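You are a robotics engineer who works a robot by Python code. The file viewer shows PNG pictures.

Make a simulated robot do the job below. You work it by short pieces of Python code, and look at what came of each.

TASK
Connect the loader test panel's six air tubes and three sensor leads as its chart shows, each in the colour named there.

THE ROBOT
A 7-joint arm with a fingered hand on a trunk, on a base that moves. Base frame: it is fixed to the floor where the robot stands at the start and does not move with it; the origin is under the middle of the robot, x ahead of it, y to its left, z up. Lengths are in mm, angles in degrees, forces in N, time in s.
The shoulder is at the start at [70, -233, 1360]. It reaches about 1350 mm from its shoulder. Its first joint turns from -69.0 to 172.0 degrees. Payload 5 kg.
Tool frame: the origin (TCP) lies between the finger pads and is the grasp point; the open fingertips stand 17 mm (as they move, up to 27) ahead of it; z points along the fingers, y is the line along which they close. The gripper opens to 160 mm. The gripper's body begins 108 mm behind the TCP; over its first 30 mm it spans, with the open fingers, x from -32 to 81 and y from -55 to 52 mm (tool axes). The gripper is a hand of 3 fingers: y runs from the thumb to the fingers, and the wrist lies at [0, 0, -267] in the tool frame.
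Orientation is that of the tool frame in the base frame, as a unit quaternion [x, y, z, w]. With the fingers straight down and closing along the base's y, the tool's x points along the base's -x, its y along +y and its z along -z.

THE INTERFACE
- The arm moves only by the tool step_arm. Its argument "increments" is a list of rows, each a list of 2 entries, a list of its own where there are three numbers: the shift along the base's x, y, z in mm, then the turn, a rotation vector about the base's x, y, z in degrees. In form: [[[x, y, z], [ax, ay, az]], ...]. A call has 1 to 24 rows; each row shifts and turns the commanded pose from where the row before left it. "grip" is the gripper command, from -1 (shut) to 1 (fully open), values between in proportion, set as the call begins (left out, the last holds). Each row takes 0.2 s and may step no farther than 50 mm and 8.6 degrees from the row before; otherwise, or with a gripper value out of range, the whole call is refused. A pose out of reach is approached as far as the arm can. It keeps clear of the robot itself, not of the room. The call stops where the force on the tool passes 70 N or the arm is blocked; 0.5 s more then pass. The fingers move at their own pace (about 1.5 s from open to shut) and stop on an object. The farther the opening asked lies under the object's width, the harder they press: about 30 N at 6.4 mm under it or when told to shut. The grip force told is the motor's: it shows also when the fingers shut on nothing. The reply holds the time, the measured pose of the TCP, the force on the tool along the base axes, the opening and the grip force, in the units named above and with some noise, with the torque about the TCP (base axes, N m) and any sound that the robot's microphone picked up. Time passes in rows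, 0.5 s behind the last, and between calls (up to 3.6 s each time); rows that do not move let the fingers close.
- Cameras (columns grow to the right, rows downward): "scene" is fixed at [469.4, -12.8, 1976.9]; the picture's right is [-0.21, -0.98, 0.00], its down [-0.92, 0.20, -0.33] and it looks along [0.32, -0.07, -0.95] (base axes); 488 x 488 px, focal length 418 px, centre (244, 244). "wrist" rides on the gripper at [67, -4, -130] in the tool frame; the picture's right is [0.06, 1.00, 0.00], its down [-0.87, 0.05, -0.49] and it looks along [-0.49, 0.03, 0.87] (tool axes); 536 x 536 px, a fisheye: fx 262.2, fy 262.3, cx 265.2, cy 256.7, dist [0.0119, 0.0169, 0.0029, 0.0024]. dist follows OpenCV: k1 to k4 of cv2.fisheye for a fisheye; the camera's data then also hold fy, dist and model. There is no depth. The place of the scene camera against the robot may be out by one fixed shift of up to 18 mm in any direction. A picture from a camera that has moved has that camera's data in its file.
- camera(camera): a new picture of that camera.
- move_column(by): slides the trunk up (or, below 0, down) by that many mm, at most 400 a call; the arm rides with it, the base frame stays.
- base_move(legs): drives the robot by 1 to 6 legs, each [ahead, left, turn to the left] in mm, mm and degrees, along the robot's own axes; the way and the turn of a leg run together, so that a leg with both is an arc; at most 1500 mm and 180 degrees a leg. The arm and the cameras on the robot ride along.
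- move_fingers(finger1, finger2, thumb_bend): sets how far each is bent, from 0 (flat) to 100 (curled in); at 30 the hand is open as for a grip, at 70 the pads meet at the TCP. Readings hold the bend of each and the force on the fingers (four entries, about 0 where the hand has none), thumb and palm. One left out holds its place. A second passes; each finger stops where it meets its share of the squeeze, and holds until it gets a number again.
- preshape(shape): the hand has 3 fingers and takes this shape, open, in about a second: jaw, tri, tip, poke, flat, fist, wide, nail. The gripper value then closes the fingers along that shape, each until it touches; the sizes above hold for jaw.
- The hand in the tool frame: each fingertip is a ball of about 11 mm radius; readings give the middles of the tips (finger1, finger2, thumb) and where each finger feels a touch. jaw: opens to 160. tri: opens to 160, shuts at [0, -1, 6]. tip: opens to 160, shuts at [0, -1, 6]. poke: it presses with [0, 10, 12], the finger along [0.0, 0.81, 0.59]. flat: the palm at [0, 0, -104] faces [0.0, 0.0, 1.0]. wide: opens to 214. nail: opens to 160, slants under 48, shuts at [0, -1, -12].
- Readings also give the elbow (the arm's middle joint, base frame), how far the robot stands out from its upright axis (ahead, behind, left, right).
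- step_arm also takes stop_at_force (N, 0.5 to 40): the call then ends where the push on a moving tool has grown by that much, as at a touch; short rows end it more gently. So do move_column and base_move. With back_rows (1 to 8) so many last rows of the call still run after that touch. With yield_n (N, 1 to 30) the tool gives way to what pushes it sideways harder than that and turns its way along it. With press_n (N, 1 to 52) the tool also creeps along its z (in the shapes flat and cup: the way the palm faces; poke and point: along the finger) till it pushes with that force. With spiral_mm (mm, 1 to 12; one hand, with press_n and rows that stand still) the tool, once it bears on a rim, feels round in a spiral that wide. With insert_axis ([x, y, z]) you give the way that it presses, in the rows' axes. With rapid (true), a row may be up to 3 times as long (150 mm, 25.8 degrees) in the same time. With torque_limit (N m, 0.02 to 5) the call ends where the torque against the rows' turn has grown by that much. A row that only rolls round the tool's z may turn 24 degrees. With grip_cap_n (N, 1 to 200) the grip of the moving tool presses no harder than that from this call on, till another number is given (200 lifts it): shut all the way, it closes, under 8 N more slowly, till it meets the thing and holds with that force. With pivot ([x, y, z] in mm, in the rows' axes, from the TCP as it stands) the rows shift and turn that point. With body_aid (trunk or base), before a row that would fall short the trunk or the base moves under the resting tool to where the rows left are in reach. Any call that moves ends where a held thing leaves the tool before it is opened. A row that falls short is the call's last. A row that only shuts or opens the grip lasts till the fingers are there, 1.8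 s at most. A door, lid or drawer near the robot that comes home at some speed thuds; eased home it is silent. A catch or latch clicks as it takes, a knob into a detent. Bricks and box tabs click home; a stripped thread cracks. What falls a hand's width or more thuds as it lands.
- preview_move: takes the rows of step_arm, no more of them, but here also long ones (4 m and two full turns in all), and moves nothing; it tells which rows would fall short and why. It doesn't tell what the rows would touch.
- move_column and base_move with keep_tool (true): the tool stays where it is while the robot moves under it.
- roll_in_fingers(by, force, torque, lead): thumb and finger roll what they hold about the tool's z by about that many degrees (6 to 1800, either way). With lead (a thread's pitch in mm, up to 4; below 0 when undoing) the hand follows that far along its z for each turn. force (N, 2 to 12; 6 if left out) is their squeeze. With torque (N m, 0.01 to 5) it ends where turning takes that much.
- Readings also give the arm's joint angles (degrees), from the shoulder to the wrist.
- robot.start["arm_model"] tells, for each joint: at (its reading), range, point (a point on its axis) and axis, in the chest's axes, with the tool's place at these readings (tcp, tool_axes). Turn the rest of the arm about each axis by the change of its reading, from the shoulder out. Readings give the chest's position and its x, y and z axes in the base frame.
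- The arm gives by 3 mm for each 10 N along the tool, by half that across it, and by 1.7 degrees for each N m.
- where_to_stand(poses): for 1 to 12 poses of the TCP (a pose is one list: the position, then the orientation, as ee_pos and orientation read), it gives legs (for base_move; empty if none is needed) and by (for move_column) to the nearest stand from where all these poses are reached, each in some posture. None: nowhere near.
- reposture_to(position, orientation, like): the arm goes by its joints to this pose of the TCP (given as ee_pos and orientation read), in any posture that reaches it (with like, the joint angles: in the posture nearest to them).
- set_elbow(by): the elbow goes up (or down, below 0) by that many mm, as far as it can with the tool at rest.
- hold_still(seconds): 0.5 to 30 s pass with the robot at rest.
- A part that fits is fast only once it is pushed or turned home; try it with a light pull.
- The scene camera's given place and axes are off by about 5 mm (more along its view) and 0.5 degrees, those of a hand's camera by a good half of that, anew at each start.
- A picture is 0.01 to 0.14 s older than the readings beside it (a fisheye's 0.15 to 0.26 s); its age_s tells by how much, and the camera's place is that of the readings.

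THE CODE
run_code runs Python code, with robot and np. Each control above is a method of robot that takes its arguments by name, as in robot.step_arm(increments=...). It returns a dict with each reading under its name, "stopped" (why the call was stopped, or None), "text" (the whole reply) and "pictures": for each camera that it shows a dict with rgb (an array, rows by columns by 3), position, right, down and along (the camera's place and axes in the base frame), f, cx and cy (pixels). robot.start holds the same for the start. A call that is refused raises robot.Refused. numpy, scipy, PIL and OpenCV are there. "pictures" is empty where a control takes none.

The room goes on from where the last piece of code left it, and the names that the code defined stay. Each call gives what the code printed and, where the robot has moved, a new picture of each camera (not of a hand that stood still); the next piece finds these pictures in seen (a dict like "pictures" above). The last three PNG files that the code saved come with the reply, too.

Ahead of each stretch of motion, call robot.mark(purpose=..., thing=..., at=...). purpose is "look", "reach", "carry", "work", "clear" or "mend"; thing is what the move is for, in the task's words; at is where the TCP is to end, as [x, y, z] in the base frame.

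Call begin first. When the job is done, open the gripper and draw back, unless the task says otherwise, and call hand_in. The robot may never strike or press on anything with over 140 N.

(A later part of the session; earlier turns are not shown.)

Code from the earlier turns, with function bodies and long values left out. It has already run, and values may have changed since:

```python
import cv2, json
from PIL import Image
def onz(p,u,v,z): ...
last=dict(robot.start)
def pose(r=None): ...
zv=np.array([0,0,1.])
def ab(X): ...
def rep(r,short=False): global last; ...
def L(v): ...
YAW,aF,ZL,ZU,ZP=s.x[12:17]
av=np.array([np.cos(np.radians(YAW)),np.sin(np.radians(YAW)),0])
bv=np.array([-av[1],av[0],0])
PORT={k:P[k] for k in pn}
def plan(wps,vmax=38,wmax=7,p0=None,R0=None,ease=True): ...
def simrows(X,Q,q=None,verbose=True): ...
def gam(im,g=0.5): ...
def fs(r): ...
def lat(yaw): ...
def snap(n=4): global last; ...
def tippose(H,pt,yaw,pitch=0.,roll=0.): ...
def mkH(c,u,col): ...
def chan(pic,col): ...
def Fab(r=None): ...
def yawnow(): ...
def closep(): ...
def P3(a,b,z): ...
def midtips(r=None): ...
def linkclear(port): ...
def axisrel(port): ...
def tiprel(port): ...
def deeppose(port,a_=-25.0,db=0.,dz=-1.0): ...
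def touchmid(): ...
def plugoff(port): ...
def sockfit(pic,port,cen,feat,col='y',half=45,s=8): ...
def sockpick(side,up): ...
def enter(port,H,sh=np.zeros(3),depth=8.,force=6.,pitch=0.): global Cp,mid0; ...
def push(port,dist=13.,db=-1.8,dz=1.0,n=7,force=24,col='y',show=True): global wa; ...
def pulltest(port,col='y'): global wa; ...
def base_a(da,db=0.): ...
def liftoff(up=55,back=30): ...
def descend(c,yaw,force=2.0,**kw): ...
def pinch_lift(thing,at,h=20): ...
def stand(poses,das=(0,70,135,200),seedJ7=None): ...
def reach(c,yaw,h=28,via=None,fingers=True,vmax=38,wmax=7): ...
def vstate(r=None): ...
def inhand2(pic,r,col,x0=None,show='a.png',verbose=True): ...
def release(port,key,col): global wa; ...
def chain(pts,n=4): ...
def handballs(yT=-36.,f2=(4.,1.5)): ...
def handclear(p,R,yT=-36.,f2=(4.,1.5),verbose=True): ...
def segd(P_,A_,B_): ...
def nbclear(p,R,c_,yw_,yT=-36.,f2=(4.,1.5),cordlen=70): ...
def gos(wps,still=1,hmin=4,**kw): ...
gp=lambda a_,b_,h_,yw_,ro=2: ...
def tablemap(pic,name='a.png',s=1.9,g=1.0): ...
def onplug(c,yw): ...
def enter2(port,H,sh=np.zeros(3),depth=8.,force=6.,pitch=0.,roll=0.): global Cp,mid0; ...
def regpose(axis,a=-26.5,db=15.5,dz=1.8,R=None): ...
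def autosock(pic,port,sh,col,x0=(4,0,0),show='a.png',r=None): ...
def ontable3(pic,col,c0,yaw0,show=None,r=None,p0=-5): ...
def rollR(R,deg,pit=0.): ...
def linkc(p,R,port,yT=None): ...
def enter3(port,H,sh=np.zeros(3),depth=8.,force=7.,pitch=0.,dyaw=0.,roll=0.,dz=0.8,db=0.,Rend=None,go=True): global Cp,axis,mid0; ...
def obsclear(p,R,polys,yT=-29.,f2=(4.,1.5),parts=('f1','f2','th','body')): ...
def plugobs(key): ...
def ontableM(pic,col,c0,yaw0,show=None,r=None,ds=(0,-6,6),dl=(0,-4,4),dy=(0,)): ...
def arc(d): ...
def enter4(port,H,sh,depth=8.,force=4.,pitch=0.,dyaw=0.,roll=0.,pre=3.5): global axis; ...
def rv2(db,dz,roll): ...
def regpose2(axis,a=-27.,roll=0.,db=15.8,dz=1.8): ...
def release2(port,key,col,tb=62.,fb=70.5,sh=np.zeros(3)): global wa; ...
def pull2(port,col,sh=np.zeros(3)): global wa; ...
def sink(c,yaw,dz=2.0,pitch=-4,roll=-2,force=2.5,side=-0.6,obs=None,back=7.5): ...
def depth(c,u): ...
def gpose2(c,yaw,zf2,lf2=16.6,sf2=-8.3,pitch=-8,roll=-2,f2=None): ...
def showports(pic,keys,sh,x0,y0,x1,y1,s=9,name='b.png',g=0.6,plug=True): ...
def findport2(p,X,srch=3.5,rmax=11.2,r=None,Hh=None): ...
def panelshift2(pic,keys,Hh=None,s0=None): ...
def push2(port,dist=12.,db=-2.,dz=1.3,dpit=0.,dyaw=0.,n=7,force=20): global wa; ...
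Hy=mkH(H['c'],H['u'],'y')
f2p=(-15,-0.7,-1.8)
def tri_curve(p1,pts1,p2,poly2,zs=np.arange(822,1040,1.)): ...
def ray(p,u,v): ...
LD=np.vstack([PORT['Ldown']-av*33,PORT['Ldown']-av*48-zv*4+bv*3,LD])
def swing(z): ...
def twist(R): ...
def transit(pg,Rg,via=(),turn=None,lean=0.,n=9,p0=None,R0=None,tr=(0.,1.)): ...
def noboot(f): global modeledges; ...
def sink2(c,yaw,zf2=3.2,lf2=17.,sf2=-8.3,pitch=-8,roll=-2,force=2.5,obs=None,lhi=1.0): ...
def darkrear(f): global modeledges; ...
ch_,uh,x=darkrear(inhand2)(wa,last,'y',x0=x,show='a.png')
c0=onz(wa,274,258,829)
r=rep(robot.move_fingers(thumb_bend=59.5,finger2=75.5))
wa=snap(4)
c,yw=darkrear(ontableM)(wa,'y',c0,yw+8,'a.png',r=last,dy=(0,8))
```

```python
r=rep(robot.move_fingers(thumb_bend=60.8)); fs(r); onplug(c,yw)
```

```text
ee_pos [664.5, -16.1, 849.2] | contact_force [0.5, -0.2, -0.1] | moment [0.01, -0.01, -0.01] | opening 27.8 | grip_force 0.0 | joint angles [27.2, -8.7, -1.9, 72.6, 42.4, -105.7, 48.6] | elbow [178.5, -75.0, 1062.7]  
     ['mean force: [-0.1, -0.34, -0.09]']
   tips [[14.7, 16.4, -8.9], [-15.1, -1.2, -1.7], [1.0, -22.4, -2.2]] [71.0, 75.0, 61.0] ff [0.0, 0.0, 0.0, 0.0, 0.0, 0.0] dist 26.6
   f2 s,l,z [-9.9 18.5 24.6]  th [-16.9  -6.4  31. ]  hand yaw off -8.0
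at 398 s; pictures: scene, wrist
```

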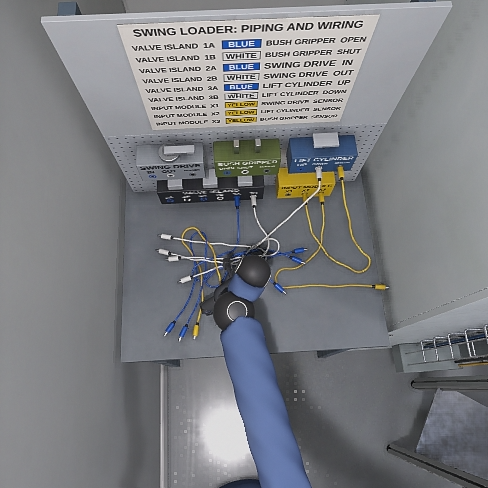

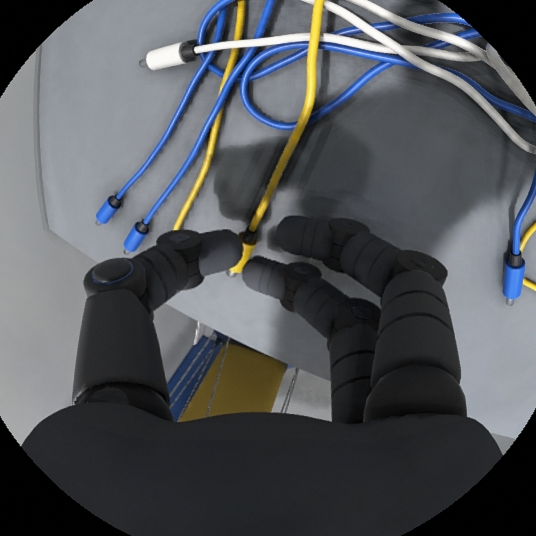

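```python
r=rep(robot.move_fingers(thumb_bend=50)); fs(r)
```

```text
ee_pos [664.5, -16.1, 849.2] | contact_force [-0.4, 0.1, 0.5] | moment [0.0, 0.0, 0.01] | opening 46.4 | grip_force 0.1 | joint angles [27.2, -8.7, -1.9, 72.6, 42.4, -105.7, 48.6] | elbow [178.5, -75.0, 1062.7]  
     ['mean force: [-0.12, 0.24, 0.02]']
   tips [[14.7, 16.4, -8.9], [-15.1, -1.2, -1.7], [0.1, -41.4, 0.1]] [71.0, 75.0, 45.0] ff [0.1, 0.1, 0.0, 0.0, 0.0, 0.0] dist 43.0
at 399 s; pictures: scene, wrist
```

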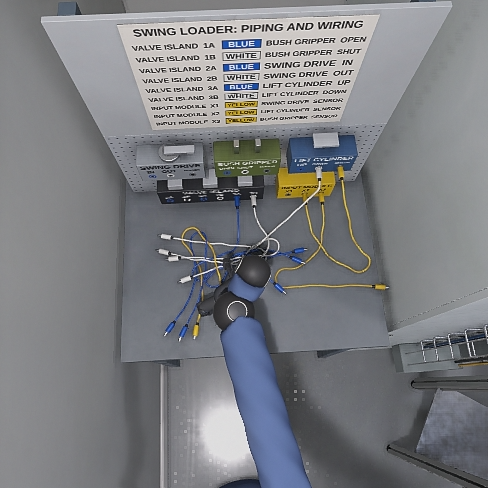

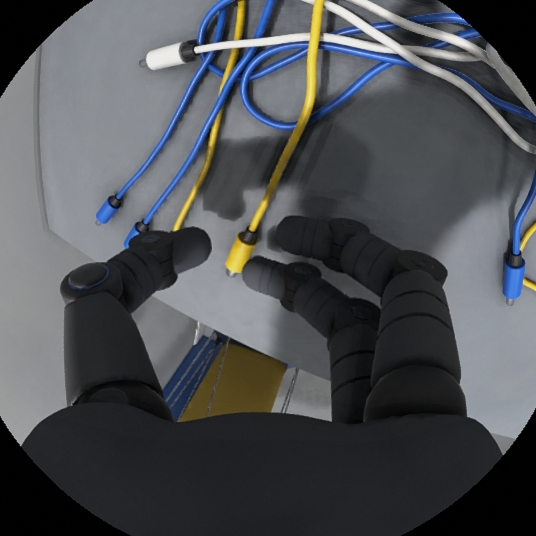

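```python
wa=snap(4); c,yw=darkrear(ontableM)(wa,'y',c,yw,'a.png',r=last,ds=(0,),dl=(0,)); onplug(c,yw)
r=rep(robot.move_fingers(thumb_bend=57)); fs(r)
```

```text
ontableM a,b 638.5 97.7 heading 173.0 pitch -5.3 {'boot': 13, 'front': 17, 'back': 0, 'sil': 23} rms 0.38
   f2 s,l,z [-8.8 18.4 23. ]  th [ -8.7 -23.5  32.9]  hand yaw off -9.6
ee_pos [664.5, -16.1, 849.2] | contact_force [0.0, -0.3, -0.3] | moment [0.02, -0.03, -0.01] | opening 44.5 | grip_force 0.0 | joint angles [27.2, -8.7, -1.9, 72.6, 42.4, -105.7, 48.6] | elbow [178.5, -75.0, 1062.7]  
     ['mean force: [0.1, 0.16, -0.07]']
   tips [[14.7, 16.4, -8.9], [-15.1, -1.2, -1.7], [0.8, -38.4, 5.1]] [71.0, 75.0, 56.0] ff [0.1, 0.0, 0.1, 0.0, 0.0, 0.0] dist 41.0
at 401 s; pictures: scene, wrist, a.png
```

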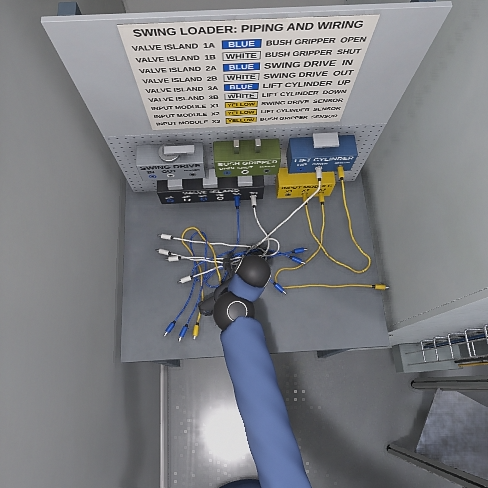

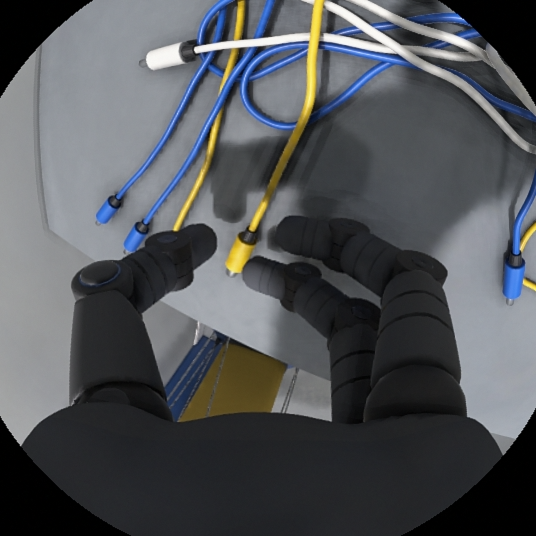

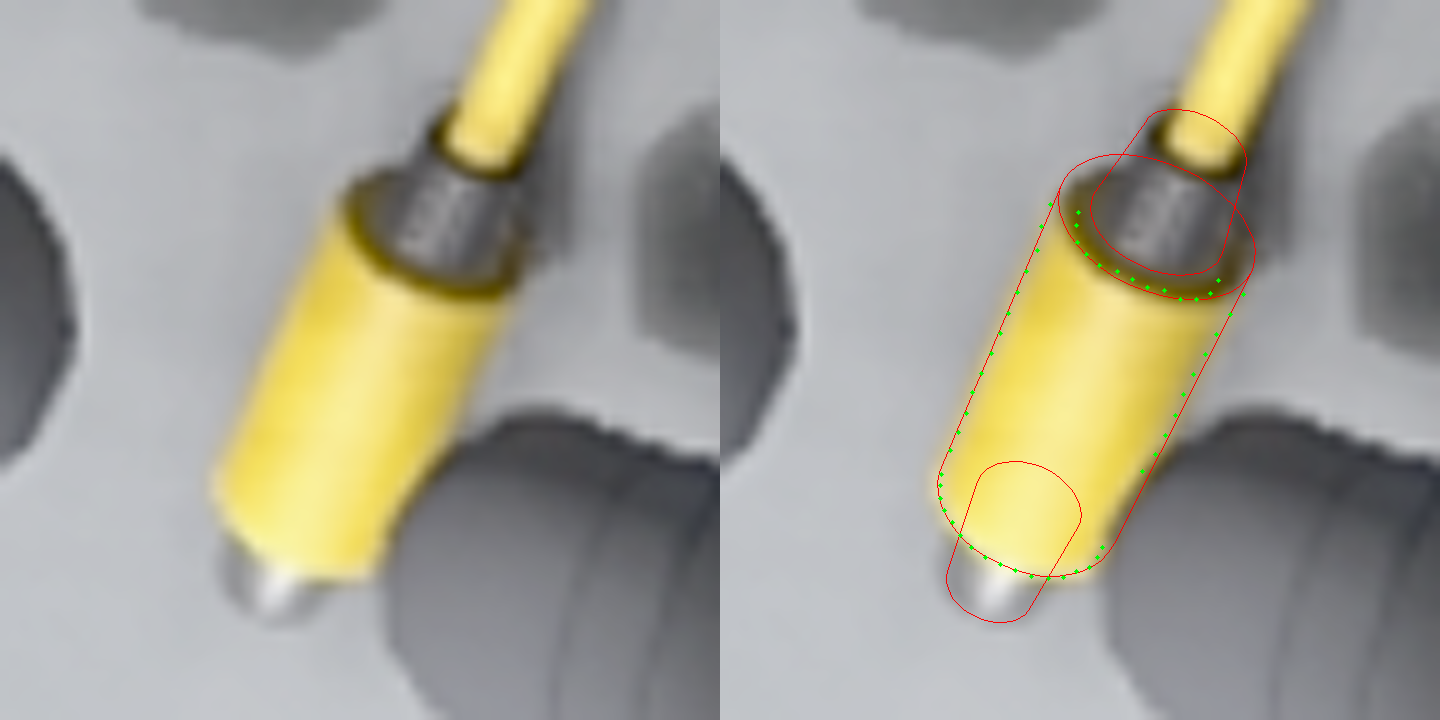

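```python
robot.mark(purpose='reach',thing='yellow sensor lead for X1',at=L(gpose2(c,yw,3.2,17,sf2=-7.5)[0]))
r=sink2(c,yw,zf2=3.0,lf2=17.3,sf2=-7.5,lhi=2.0)
r=rep(robot.move_fingers(thumb_bend=64.5)); fs(r); vstate(); Fab(); onplug(c,yw)
wa=snap(2); ch_,uh,x=darkrear(inhand2)(wa,last,'y'); depth(ch_,uh)
```

```text
box 218.9 obs [99]
ee_pos [662.2, -10.9, 828.4] | contact_force [0.1, -0.2, 2.2] | moment [-0.01, 0.02, -0.02] | opening 45.7 | grip_force 0.9 | joint angles [28.1, -9.2, -0.6, 68.8, 37.7, -105.1, 42.9] | elbow [184.2, -69.6, 1070.7]  
     ['touch: [-, [-15.5, 1.5, 7.7], -]', "joints allow a turn about the tool's z of: [160.0, -50.0]"]
   tips [[14.7, 15.5, -8.8], [-14.6, -1.3, -0.8], [-0.3, -41.3, 4.4]] [72.0, 75.0, 56.0] ff [0.1, 2.1, 0.0, 0.1, 0.0, 0.0] dist 42.8
   f2 s,l,z [-6.4 15.7  3. ]  th [  1.7 -25.8   9.7]  hand yaw off -0.2
   F mean a,b,z [ 0.1 -0.2  2.2] now [ 0.1 -0.2  2.2]
ee_pos [663.6, -12.6, 830.2] | contact_force [0.2, -1.9, 6.7] | moment [-0.02, 0.08, 0.06] | opening 31.6 | grip_force 13.9 | joint angles [28.3, -9.1, -0.6, 68.7, 37.7, -105.3, 43.0] | elbow [186.8, -72.3, 1070.7]  
     ['mean force: [-0.54, 0.72, 5.74]', 'touch: [-, [-11.9, -2.1, 4.7], [-5.5, -16.9, 5.7]]']
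   tips [[14.7, 15.5, -8.8], [-15.4, 1.2, -0.3], [0.3, -25.0, 4.5]] [72.0, 74.0, 63.0] ff [0.0, 17.6, 0.0, 0.1, 10.4, 0.0] dist 30.9
   dist 30.9  f2 touch offset [ 3.5 -3.3  5. ] 6.9  thumb offset [-5.8  8.1  1.2]
   F mean a,b,z [-0.6  0.6  5.7] now [ 0.5 -1.9  6.7]
   f2 s,l,z [-8.7 19.3  3.6]  th [ -8.5 -11.5   6.5]  hand yaw off -0.2
inhand c [-13.84 -13.29   8.35] phi,tilt [32.66 13.93] sd [1.26 0.21 1.91 0.52 0.99] dT 17.7 d2 14.7 dM 1.6 s_T -20.1 s_2 -22.2 tip [-34.11 -26.28  14.32] {'boot': 12, 'front': 17, 'back': 0, 'sil': 8} rms 0.49
   plug below line of balls 4.9; thumb->plug dz_tool 2.3
at 404 s; pictures: scene, wrist, a.png
```

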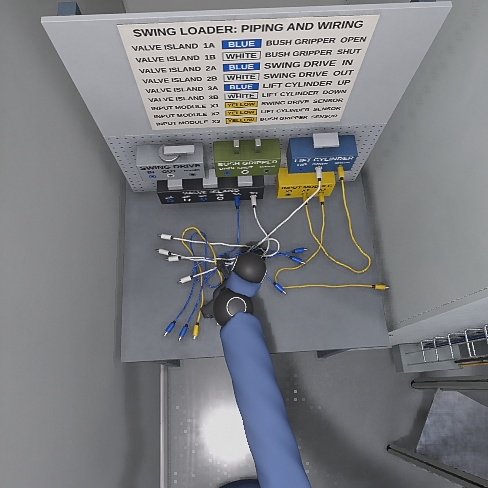

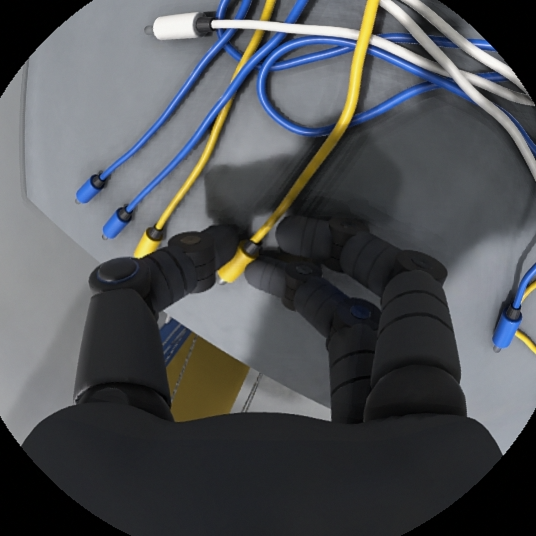

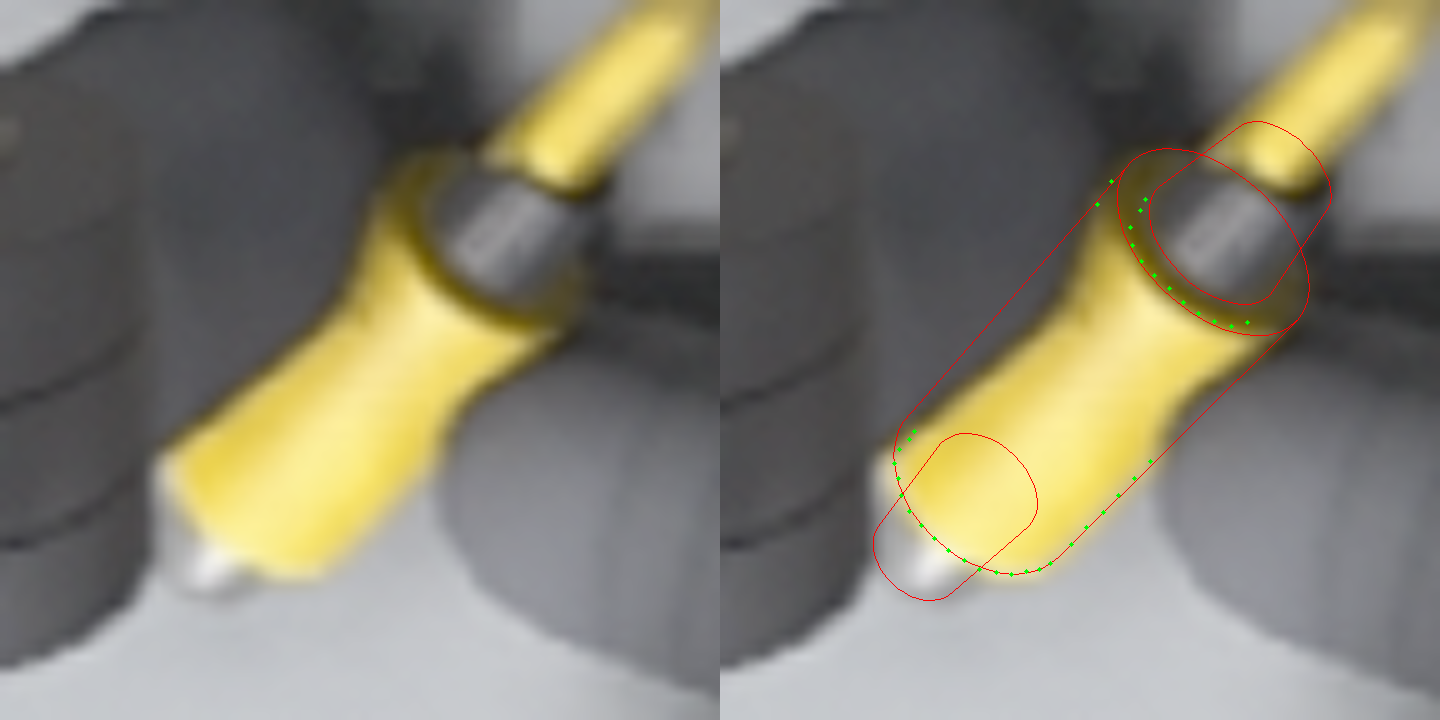

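```python
r=rep(robot.move_fingers(thumb_bend=65.5,finger2=80)); fs(r); vstate(); Fab()
wa=snap(1); ch_,uh,x=darkrear(inhand2)(wa,last,'y',x0=x); depth(ch_,uh)
```

```text
ee_pos [663.7, -11.8, 831.5] | contact_force [-1.6, -2.6, 8.0] | moment [0.28, 0.04, 0.02] | opening 32.2 | grip_force 11.3 | joint angles [28.2, -9.3, -0.1, 68.9, 37.7, -105.3, 42.6] | elbow [185.5, -69.8, 1068.1]  
     ['mean force: [-0.24, -1.6, 6.82]', 'touch: [-, [-9.0, -5.0, 5.1], [2.4, -22.7, 13.8]]']
   tips [[14.7, 15.5, -8.8], [-14.9, 1.0, -3.4], [0.0, -25.2, 7.0]] [72.0, 75.0, 65.0] ff [0.0, 7.8, 0.1, 0.1, 15.2, 0.0] dist 31.9
   dist 31.9  f2 touch offset [ 5.9 -6.   8.5] 12.0  thumb offset [2.4 2.5 6.8]
   F mean a,b,z [-0.  -1.6  6.8] now [-1.2 -2.8  8. ]
inhand c [-16.24 -14.61  10.61] phi,tilt [29.03 10.9 ] sd [1.66 0.28 2.46 0.73 1.29] dT 17.2 d2 17.8 dM 5.7 s_T -23.4 s_2 -25.0 tip [-37.53 -26.42  15.3 ] {'boot': 13, 'front': 17, 'back': 0, 'sil': 13} rms 0.49
   plug below line of balls 7.3; thumb->plug dz_tool 1.8
at 405 s; pictures: scene, wrist, a.png
```

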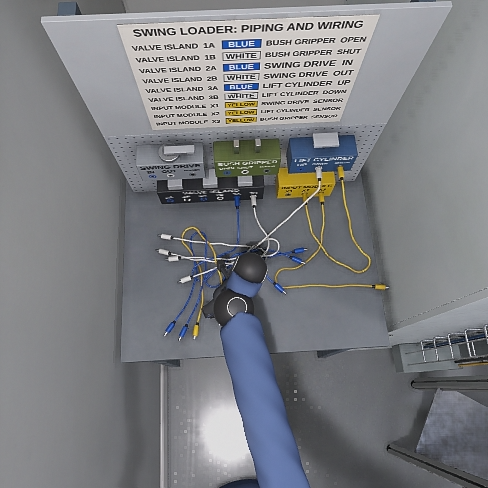

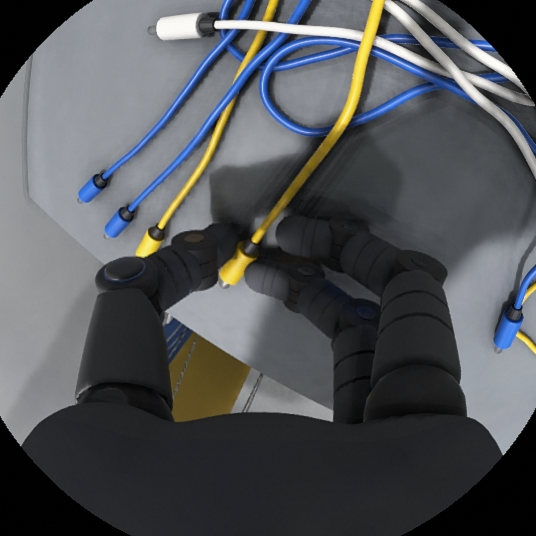

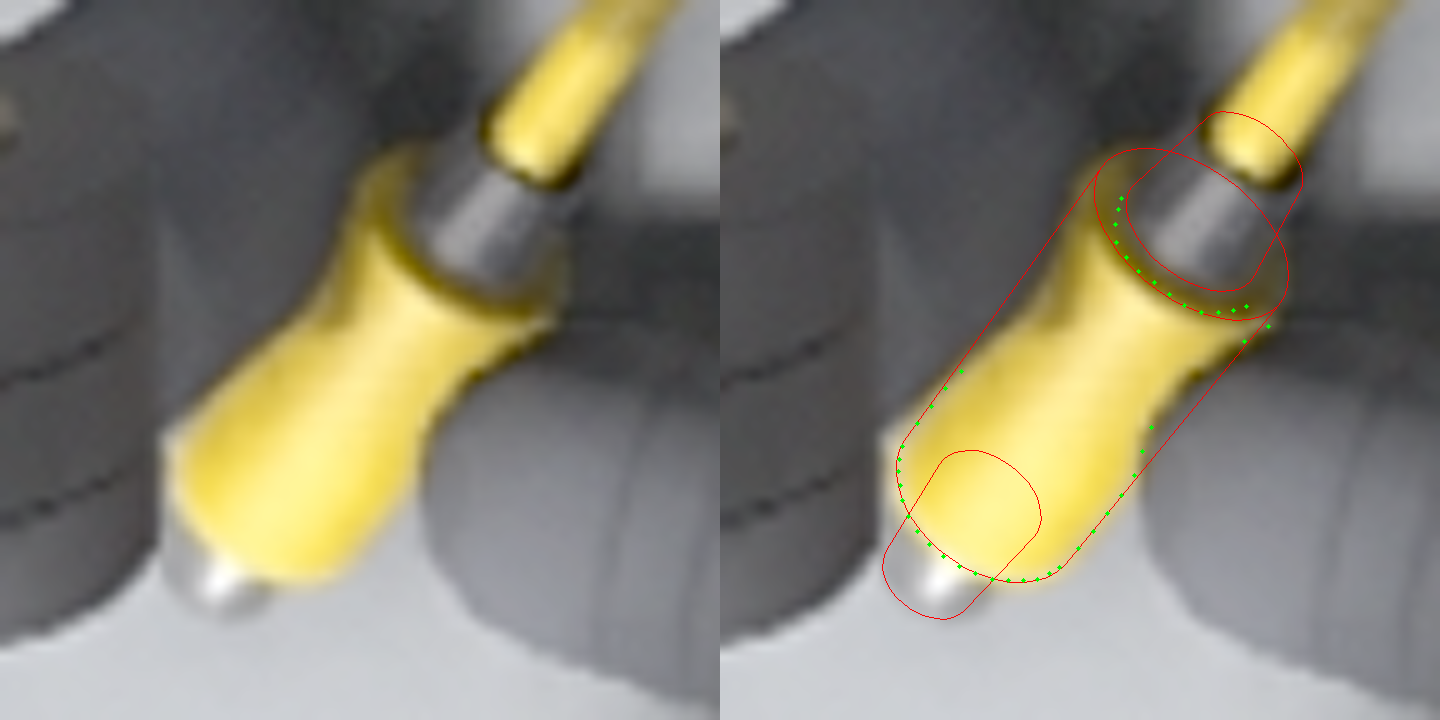

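```python
robot.mark(purpose='mend',thing='grip on the yellow plug',at=L(pose()[0]))
r=rep(robot.move_fingers(thumb_bend=59,finger2=75.3)); fs(r); Fab()
wa=snap(3); c,yw=darkrear(ontableM)(wa,'y',c,yw-3,'a.png',r=last,ds=(0,),dl=(0,3)); onplug(c,yw)
```

```text
ee_pos [664.3, -11.0, 828.9] | contact_force [-0.5, 0.1, 1.8] | moment [0.0, -0.02, 0.01] | opening 45.1 | grip_force 0.2 | joint angles [28.1, -9.2, -0.6, 68.8, 37.8, -105.1, 42.9] | elbow [184.7, -66.9, 1068.7]  
     ['mean force: [0.13, -0.25, 2.54]', 'touch: [-, [-14.9, 3.2, 8.1], -]']
   tips [[14.4, 15.7, -10.2], [-14.5, 0.0, -2.2], [0.6, -40.8, 5.9]] [72.0, 75.0, 58.0] ff [0.0, 1.4, 0.0, 0.0, 0.0, 0.0] dist 44.3
   F mean a,b,z [ 0.2 -0.2  2.5] now [-0.5  0.   1.8]
ontableM a,b 638.8 100.5 heading 173.1 pitch -4.9 {'boot': 13, 'front': 17, 'back': 0, 'sil': 26} rms 0.36
   f2 s,l,z [-7.8 19.8  2.6]  th [  0.6 -23.5   6.7]  hand yaw off -0.1
at 407 s; pictures: scene, wrist, a.png
```

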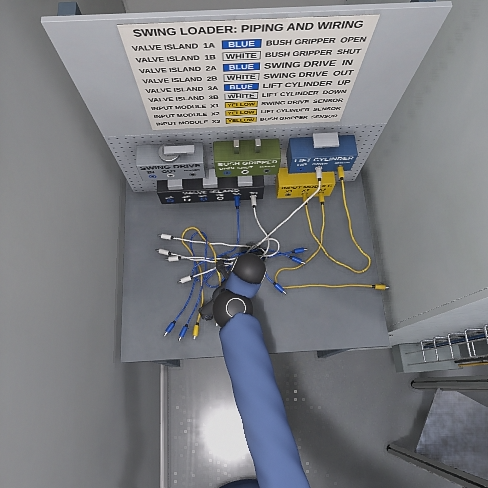

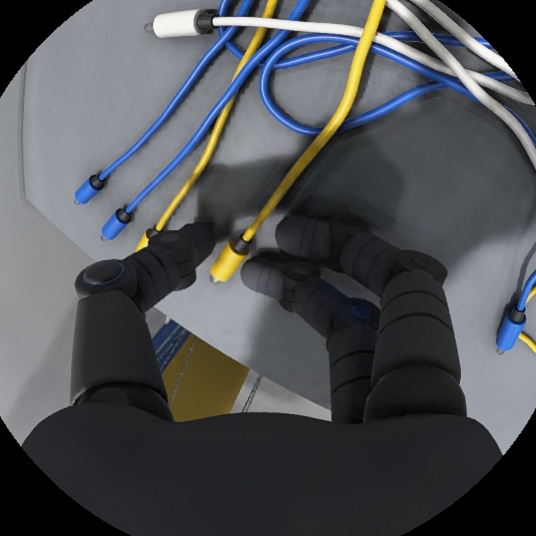

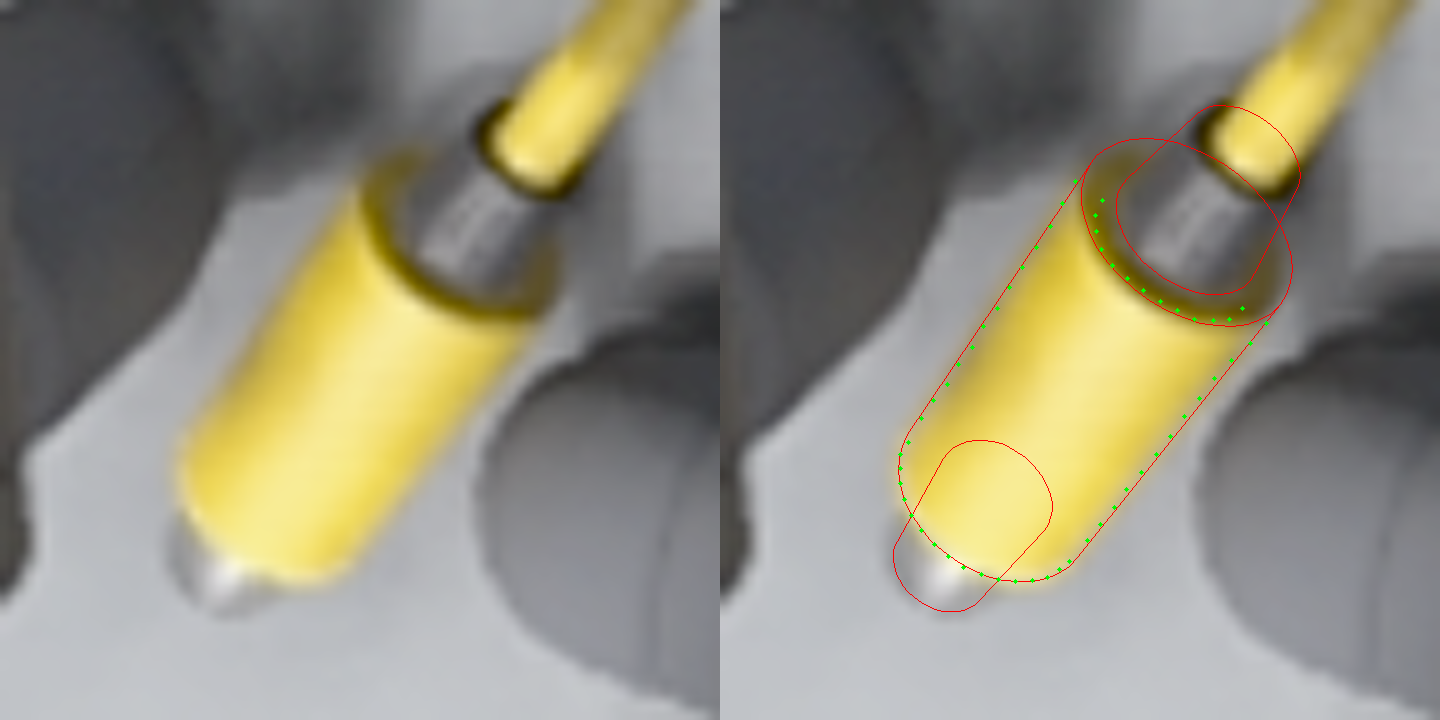

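```python
robot.mark(purpose='reach',thing='yellow sensor lead for X1',at=L(pose()[0]+zv*1.5-lat(yw)*3))
r=rep(robot.step_arm(increments=[[L(zv*2.2-lat(yw)*1.2),[0,0,0]],[L(-lat(yw)*1.8),[0,0,0]]])); fs(r); Fab(); onplug(c,yw)
r=rep(robot.move_fingers(thumb_bend=64.5)); fs(r); vstate(); Fab(); onplug(c,yw)
wa=snap(2); ch_,uh,x=darkrear(inhand2)(wa,last,'y',x0=x); depth(ch_,uh)
```

```text
ee_pos [664.5, -7.7, 829.5] | contact_force [0.1, 1.3, -0.2] | moment [-0.02, -0.01, 0.01] | opening 45.1 | grip_force 0.0 | joint angles [28.2, -9.2, -0.9, 68.8, 37.8, -105.3, 43.2] | elbow [187.2, -70.2, 1069.6]  
     ["joints allow a turn about the tool's z of: [160.0, -50.0]"]
   tips [[14.4, 15.7, -10.2], [-14.3, -0.5, -0.2], [0.6, -40.8, 5.9]] [72.0, 75.0, 58.0] ff [0.0, 0.0, 0.1, 0.0, 0.0, 0.1] dist 43.4
   F mean a,b,z [-0.1  1.3 -0.2] now [-0.1  1.3 -0.2]
   f2 s,l,z [-8.3 15.2  3.3]  th [ -0.5 -27.1   9.2]  hand yaw off -0.4
ee_pos [664.5, -9.2, 831.0] | contact_force [-1.1, -1.0, 2.7] | moment [0.01, 0.03, 0.04] | opening 30.2 | grip_force 6.7 | joint angles [28.2, -9.2, -0.8, 68.8, 37.8, -105.3, 43.1] | elbow [187.1, -70.9, 1069.6]  
     ['mean force: [-0.12, -0.23, 1.19]', 'touch: [-, [-11.5, -5.2, 4.1], [-5.3, -16.1, 7.2]]']
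   tips [[14.4, 15.7, -10.2], [-14.6, 0.9, 0.0], [0.6, -24.4, 5.3]] [72.0, 74.0, 65.0] ff [0.1, 7.3, 0.1, 0.0, 6.3, 0.0] dist 30.0
   dist 30.0  f2 touch offset [ 3.1 -6.1  4.1] 8.0  thumb offset [-5.9  8.3  1.9]
   F mean a,b,z [-0.1 -0.2  1.2] now [-0.9 -1.2  2.7]
   f2 s,l,z [-9.1 17.9  4.2]  th [ -9.  -12.    6.4]  hand yaw off -0.4
inhand c [-11.12 -11.94   6.97] phi,tilt [35.78 11.65] sd [2.9  0.46 4.54 0.81 2.48] dT 17.0 d2 13.8 dM 0.9 s_T -16.3 s_2 -19.8 tip [-30.83 -26.14  11.98] {'boot': 11, 'front': 15, 'back': 0, 'sil': 8} rms 0.58
   plug below line of balls 3.8; thumb->plug dz_tool 1.2
at 409 s; pictures: scene, wrist, a.png
```

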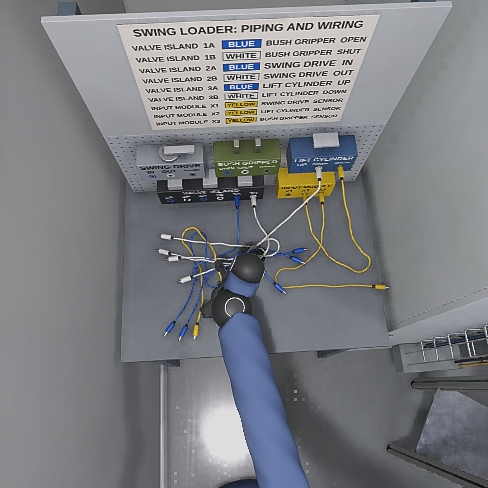

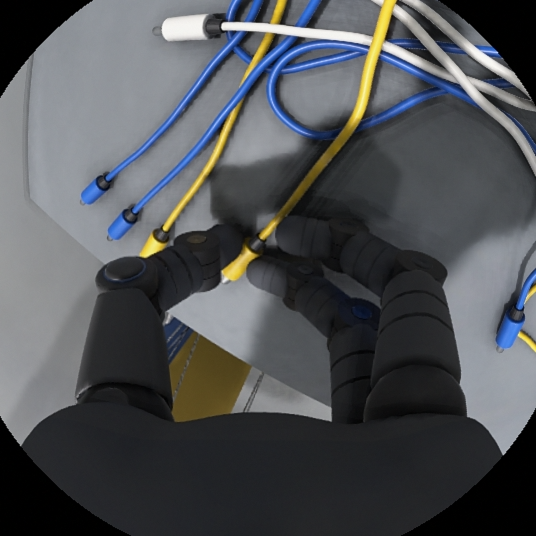

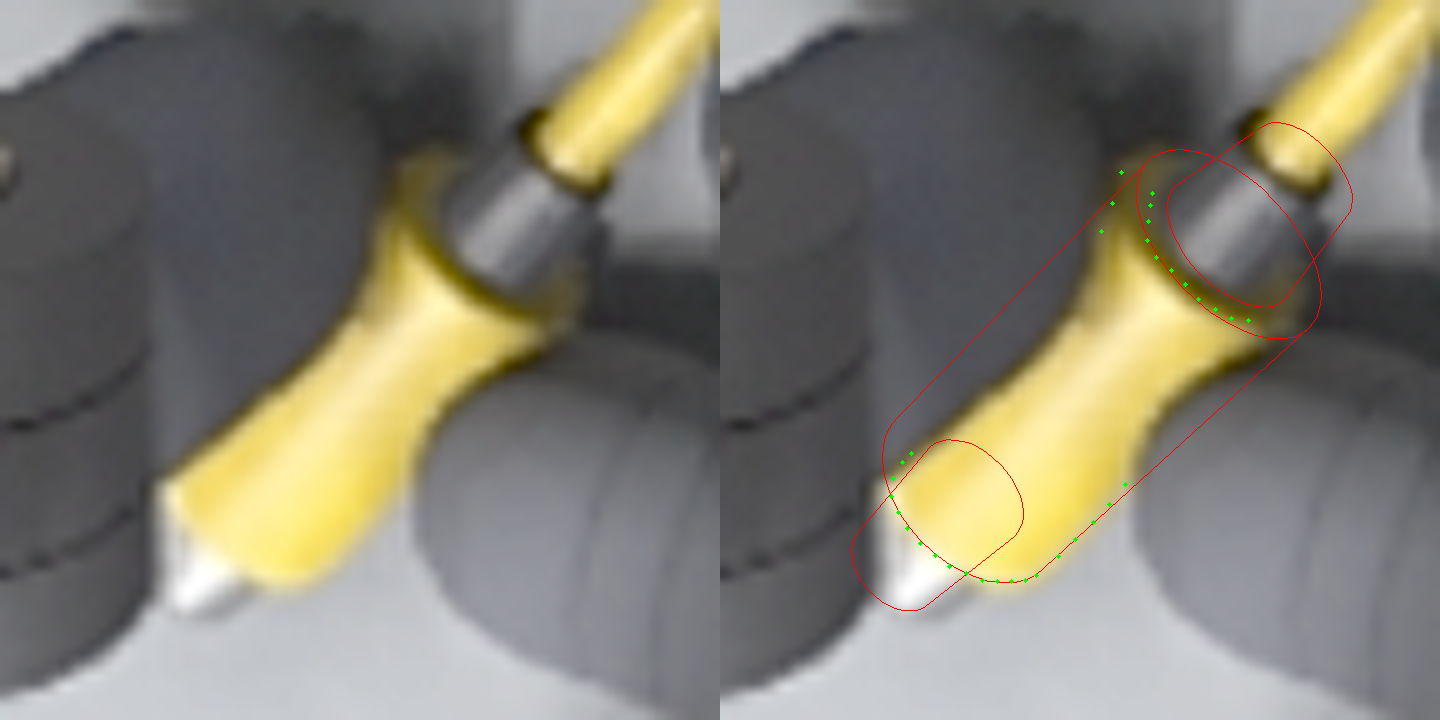

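```python
robot.mark(purpose='carry',thing='yellow sensor lead to X1',at=L(tippose(Hy,PORT['X1']+av*11,YAW,3,-15)[0]))
r=rep(robot.step_arm(increments=[[[0,0,4],[0,0,0]],[L(zv*8+av*2),[0,0,0]],[L(zv*8+av*4),[0,0,0]]])); fs(r); vstate()
ims=[robot.camera(camera='wrist')['pictures']['wrist']['rgb'] for i in range(6)]
Image.fromarray(np.hstack([cv2.resize(gam(i_,0.6)[220:300,205:285],None,fx=3,fy=3,interpolation=cv2.INTER_CUBIC) for i_ in ims])).save('b.png')
wa=snap(2); ch_,uh,x=darkrear(inhand2)(wa,last,'y',x0=x); depth(ch_,uh)
```

```text
ee_pos [671.2, -8.3, 850.6] | contact_force [-0.2, 0.8, -0.8] | moment [-0.05, 0.0, 0.0] | opening 30.2 | grip_force 6.1 | joint angles [29.0, -8.7, -1.8, 69.6, 37.9, -107.0, 43.9] | elbow [194.5, -72.7, 1072.1]  
     ['touch: [-, [-10.5, -5.0, 4.5], [-5.6, -15.7, 6.3]]', "joints allow a turn about the tool's z of: [160.0, -60.0]"]
   tips [[14.4, 15.7, -10.2], [-14.6, 0.9, 0.0], [0.6, -24.4, 5.3]] [72.0, 74.0, 65.0] ff [0.0, 6.5, 0.0, 0.0, 6.0, 0.0] dist 30.0
   dist 30.0  f2 touch offset [ 4.1 -5.9  4.5] 8.5  thumb offset [-6.2  8.7  1. ]
inhand c [-11.2  -12.98   7.53] phi,tilt [35.05 12.03] sd [1.02 0.2  1.59 0.62 0.95] dT 16.2 d2 14.7 dM 1.3 s_T -17.3 s_2 -20.4 tip [-31.05 -26.91  12.7 ] {'boot': 12, 'front': 14, 'back': 0, 'sil': 8} rms 0.54
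   plug below line of balls 4.1; thumb->plug dz_tool 1.5
at 410 s; pictures: scene, wrist, b.png, a.png
```

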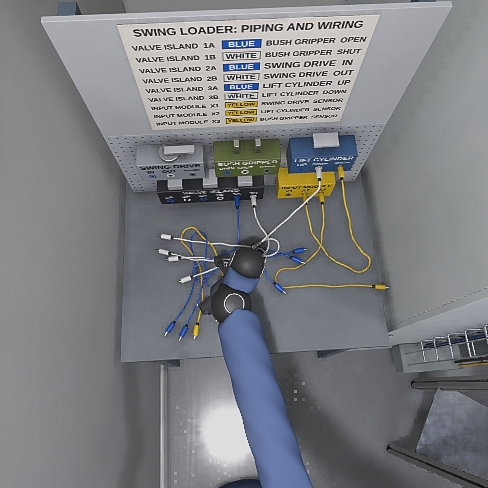

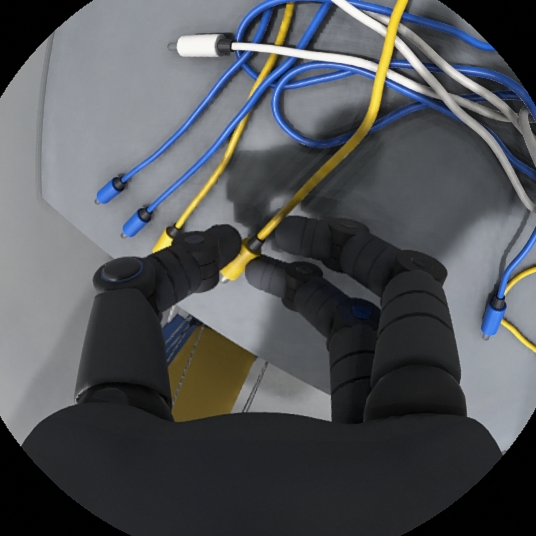

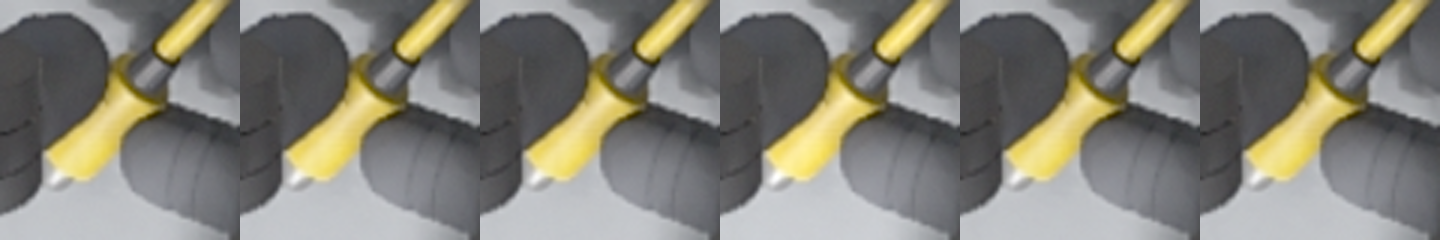

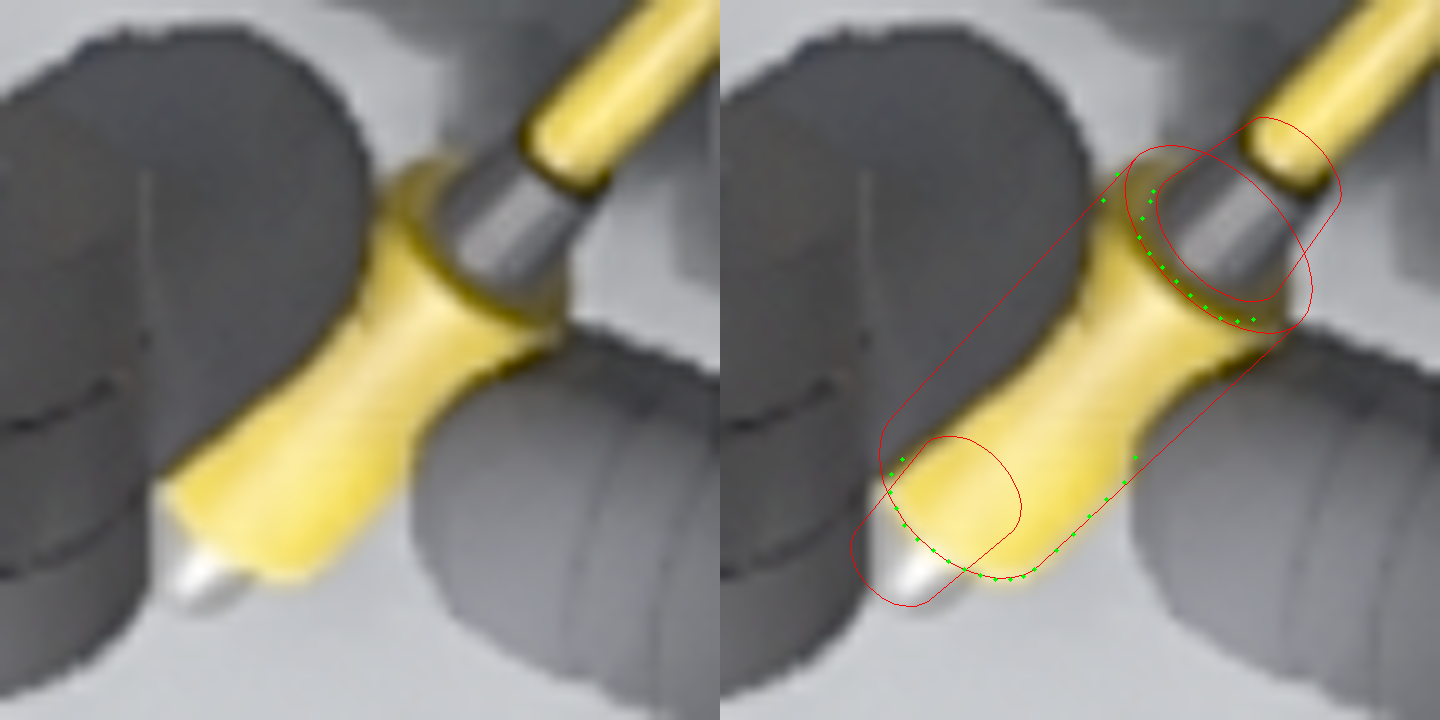

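```python
H=mkH(ch_,uh,'y'); key='X1'; port=PORT[key]; RL=-15
def cordobs(key,L_=110): return ([PORT[key]-av*35,PORT[key]-av*70-zv*8,PORT[key]-av*(35+L_)-zv*40],2.5)
obs=[(LD,2.5),*plugobs('X2'),*plugobs('Ldown'),*plugobs('3B'),cordobs('3B'),cordobs('3A'),cordobs('X2')]
def pathclear(wps,obs,vmax=30,wmax=7):
    rows,X,Q=plan(wps,vmax,wmax); yT=last['fingertips'][2][1]; f2_=tuple(last['fingertips'][1][1:])
    oc=np.array([obsclear(x_,q.as_matrix(),obs,yT,f2_) for x_,q in zip(X,Q)]); hc=[handclear(x_,q.as_matrix(),yT,f2_,False) for x_,q in zip(X,Q)]
    print('   obs min',oc.min(0),'at',oc.argmin(0),'box',min(hc),'rows',len(rows)); simrows(X,Q); return X,Q
w_mid=tippose(H,P3(955,-50,925),YAW-8,3,-12)
w_a=tippose(H,port-av*14+bv*28+zv*22,YAW,3,RL)
w_end=tippose(H,port-av*11,YAW,3,RL)
wps=transit(*w_mid,via=[P3(730,70,925),P3(850,20,950)],turn=185,lean=6,n=10)+[w_a,w_end]
X,Q=pathclear(wps,obs)
for x_,q in list(zip(X,Q))[::3]: print(np.round([*ab(x_),x_[2]]),obsclear(x_,q.as_matrix(),obs[:1],-24.4,(0.9,0.)),handclear(x_,q.as_matrix(),-24.4,(0.9,0.),False))
```

```text
obs min [-4.5 18.8 17.5 66.  67.1 35.9 33.6 24.  51.3 18.9] at [33 33 33 33 33 30 30 32 30 33] box 18.9 rows 33
sim end q [ 56.  11. -42.  32. -36. -72. -63.] min margin 8 min clear 54 rows 33
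[666.  90. 849.] [100.2] 210.8
[681.  86. 876.] [100.0] 211.1
[702.  79. 904.] [112.1] 188.6
[726.  71. 923.] [121.0] 164.5
[754.  62. 934.] [116.4] 144.1
[787.  50. 942.] [93.9] 125.1
[820.  36. 948.] [72.1] 102.8
[850.  20. 950.] [53.0] 84.7
[876.   0. 946.] [42.0] 64.3
[901. -22. 935.] [49.0] 41.6
[916. -65. 910.] [25.0] 27.2
[ 921. -117.  873.] [-4.5] 18.9
at 410 s; pictures: none, as the robot has not moved
```

```python
RL=-21
w_mid=tippose(H,P3(955,-50,925),YAW-8,3,-15)
w_a=tippose(H,port-av*11+bv*28+zv*22,YAW,3,RL)
w_end=tippose(H,port-av*9,YAW,3,RL)
wps=transit(*w_mid,via=[P3(730,70,925),P3(850,20,950)],turn=185,lean=8,n=10)+[w_a,w_end]
X,Q=pathclear(wps,obs)
# first stop at the mid point to see that the plug is still held
r=gos(wps[:10],still=0,vmax=30,wmax=7); fs(r); vstate(); Fab()
```

```text
obs min [-0.4 18.1 17.5 70.5 73.1 33.2 29.4 17.3 45.3 19.2] at [34 34 34 33 34 31 32 33 31 34] box 17.2 rows 34
sim end q [ 59.   9. -48.  26. -33. -72. -64.] min margin 8 min clear 53 rows 34
sim end q [ 60.   5. -38.  29. -36. -81. -57.] min margin 8 min clear 52 rows 30
   hand clear start 211 min 28 end 28
ee_pos [863.0, -128.5, 946.5] | contact_force [-1.1, 0.0, -1.3] | moment [-0.01, 0.01, 0.01] | opening 30.1 | grip_force 6.2 | joint angles [47.7, 5.3, -22.9, 53.1, -28.6, -92.7, -36.1] | elbow [328.6, -197.8, 1189.1]  
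     ['touch: [-, [-9.6, -5.1, 4.6], [-4.5, -16.5, 7.2]]', "joints allow a turn about the tool's z of: [320.0, -200.0]"]
ee_pos [897.0, -172.0, 924.1] | contact_force [0.9, 0.1, -0.6] | moment [-0.04, 0.0, -0.02] | opening 30.1 | grip_force 6.0 | joint angles [58.4, 5.5, -36.6, 32.4, -37.9, -83.4, -56.1] | elbow [385.5, -190.6, 1271.1]  
     ['touch: [-, [-9.5, -5.4, 4.7], [-4.5, -16.0, 6.4]]', "joints allow a turn about the tool's z of: [320.0, -130.0]"]
   tips [[15.0, 16.7, -9.3], [-14.6, 0.9, 0.0], [0.4, -23.2, 5.6]] [72.0, 74.0, 65.0] ff [0.0, 6.7, 0.0, 0.0, 6.1, 0.1] dist 28.9
   dist 28.9  f2 touch offset [ 5.1 -6.3  4.7] 9.4  thumb offset [-4.9  7.2  0.8]
   F mean a,b,z [ 0.9  0.2 -0.6] now [ 0.9  0.2 -0.6]
at 418 s; pictures: scene, wrist
```

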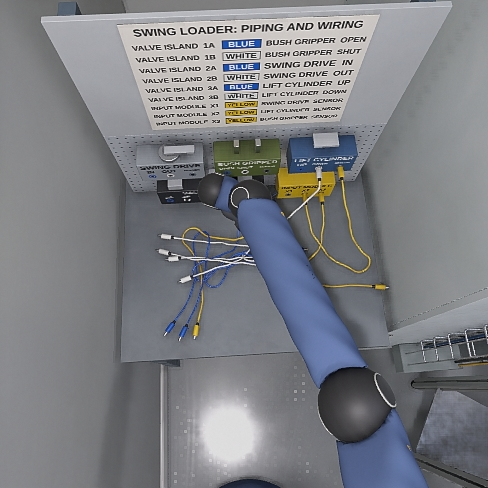

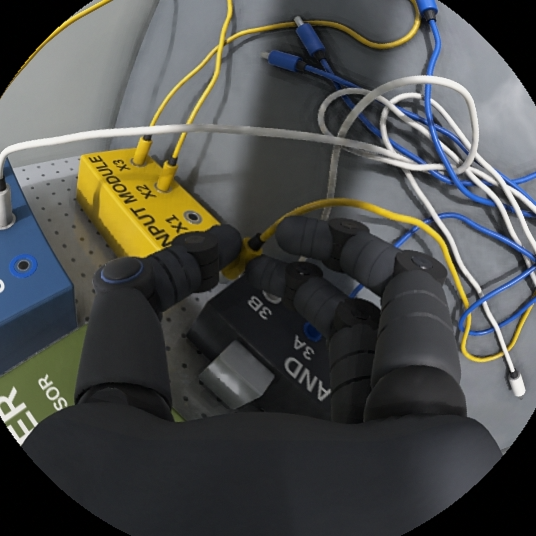

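```python
wa=snap(3); ch_,uh,x=darkrear(inhand2)(wa,last,'y',x0=x,show='b.png'); depth(ch_,uh); H=mkH(ch_,uh,'y')
Image.fromarray(gam(wa['rgb'],0.7)).resize((1072,1072),Image.BICUBIC).save('c.png')
```

```text
inhand c [-10.61 -12.74   7.44] phi,tilt [36.06  7.44] sd [0.87 0.17 1.33 0.59 1.03] dT 15.0 d2 15.0 dM 1.4 s_T -16.8 s_2 -19.5 tip [-30.49 -27.22  10.65] {'boot': 13, 'front': 12, 'back': 0, 'sil': 7} rms 0.57
   plug below line of balls 4.2; thumb->plug dz_tool 1.5
at 418 s; pictures: b.png, c.png
```

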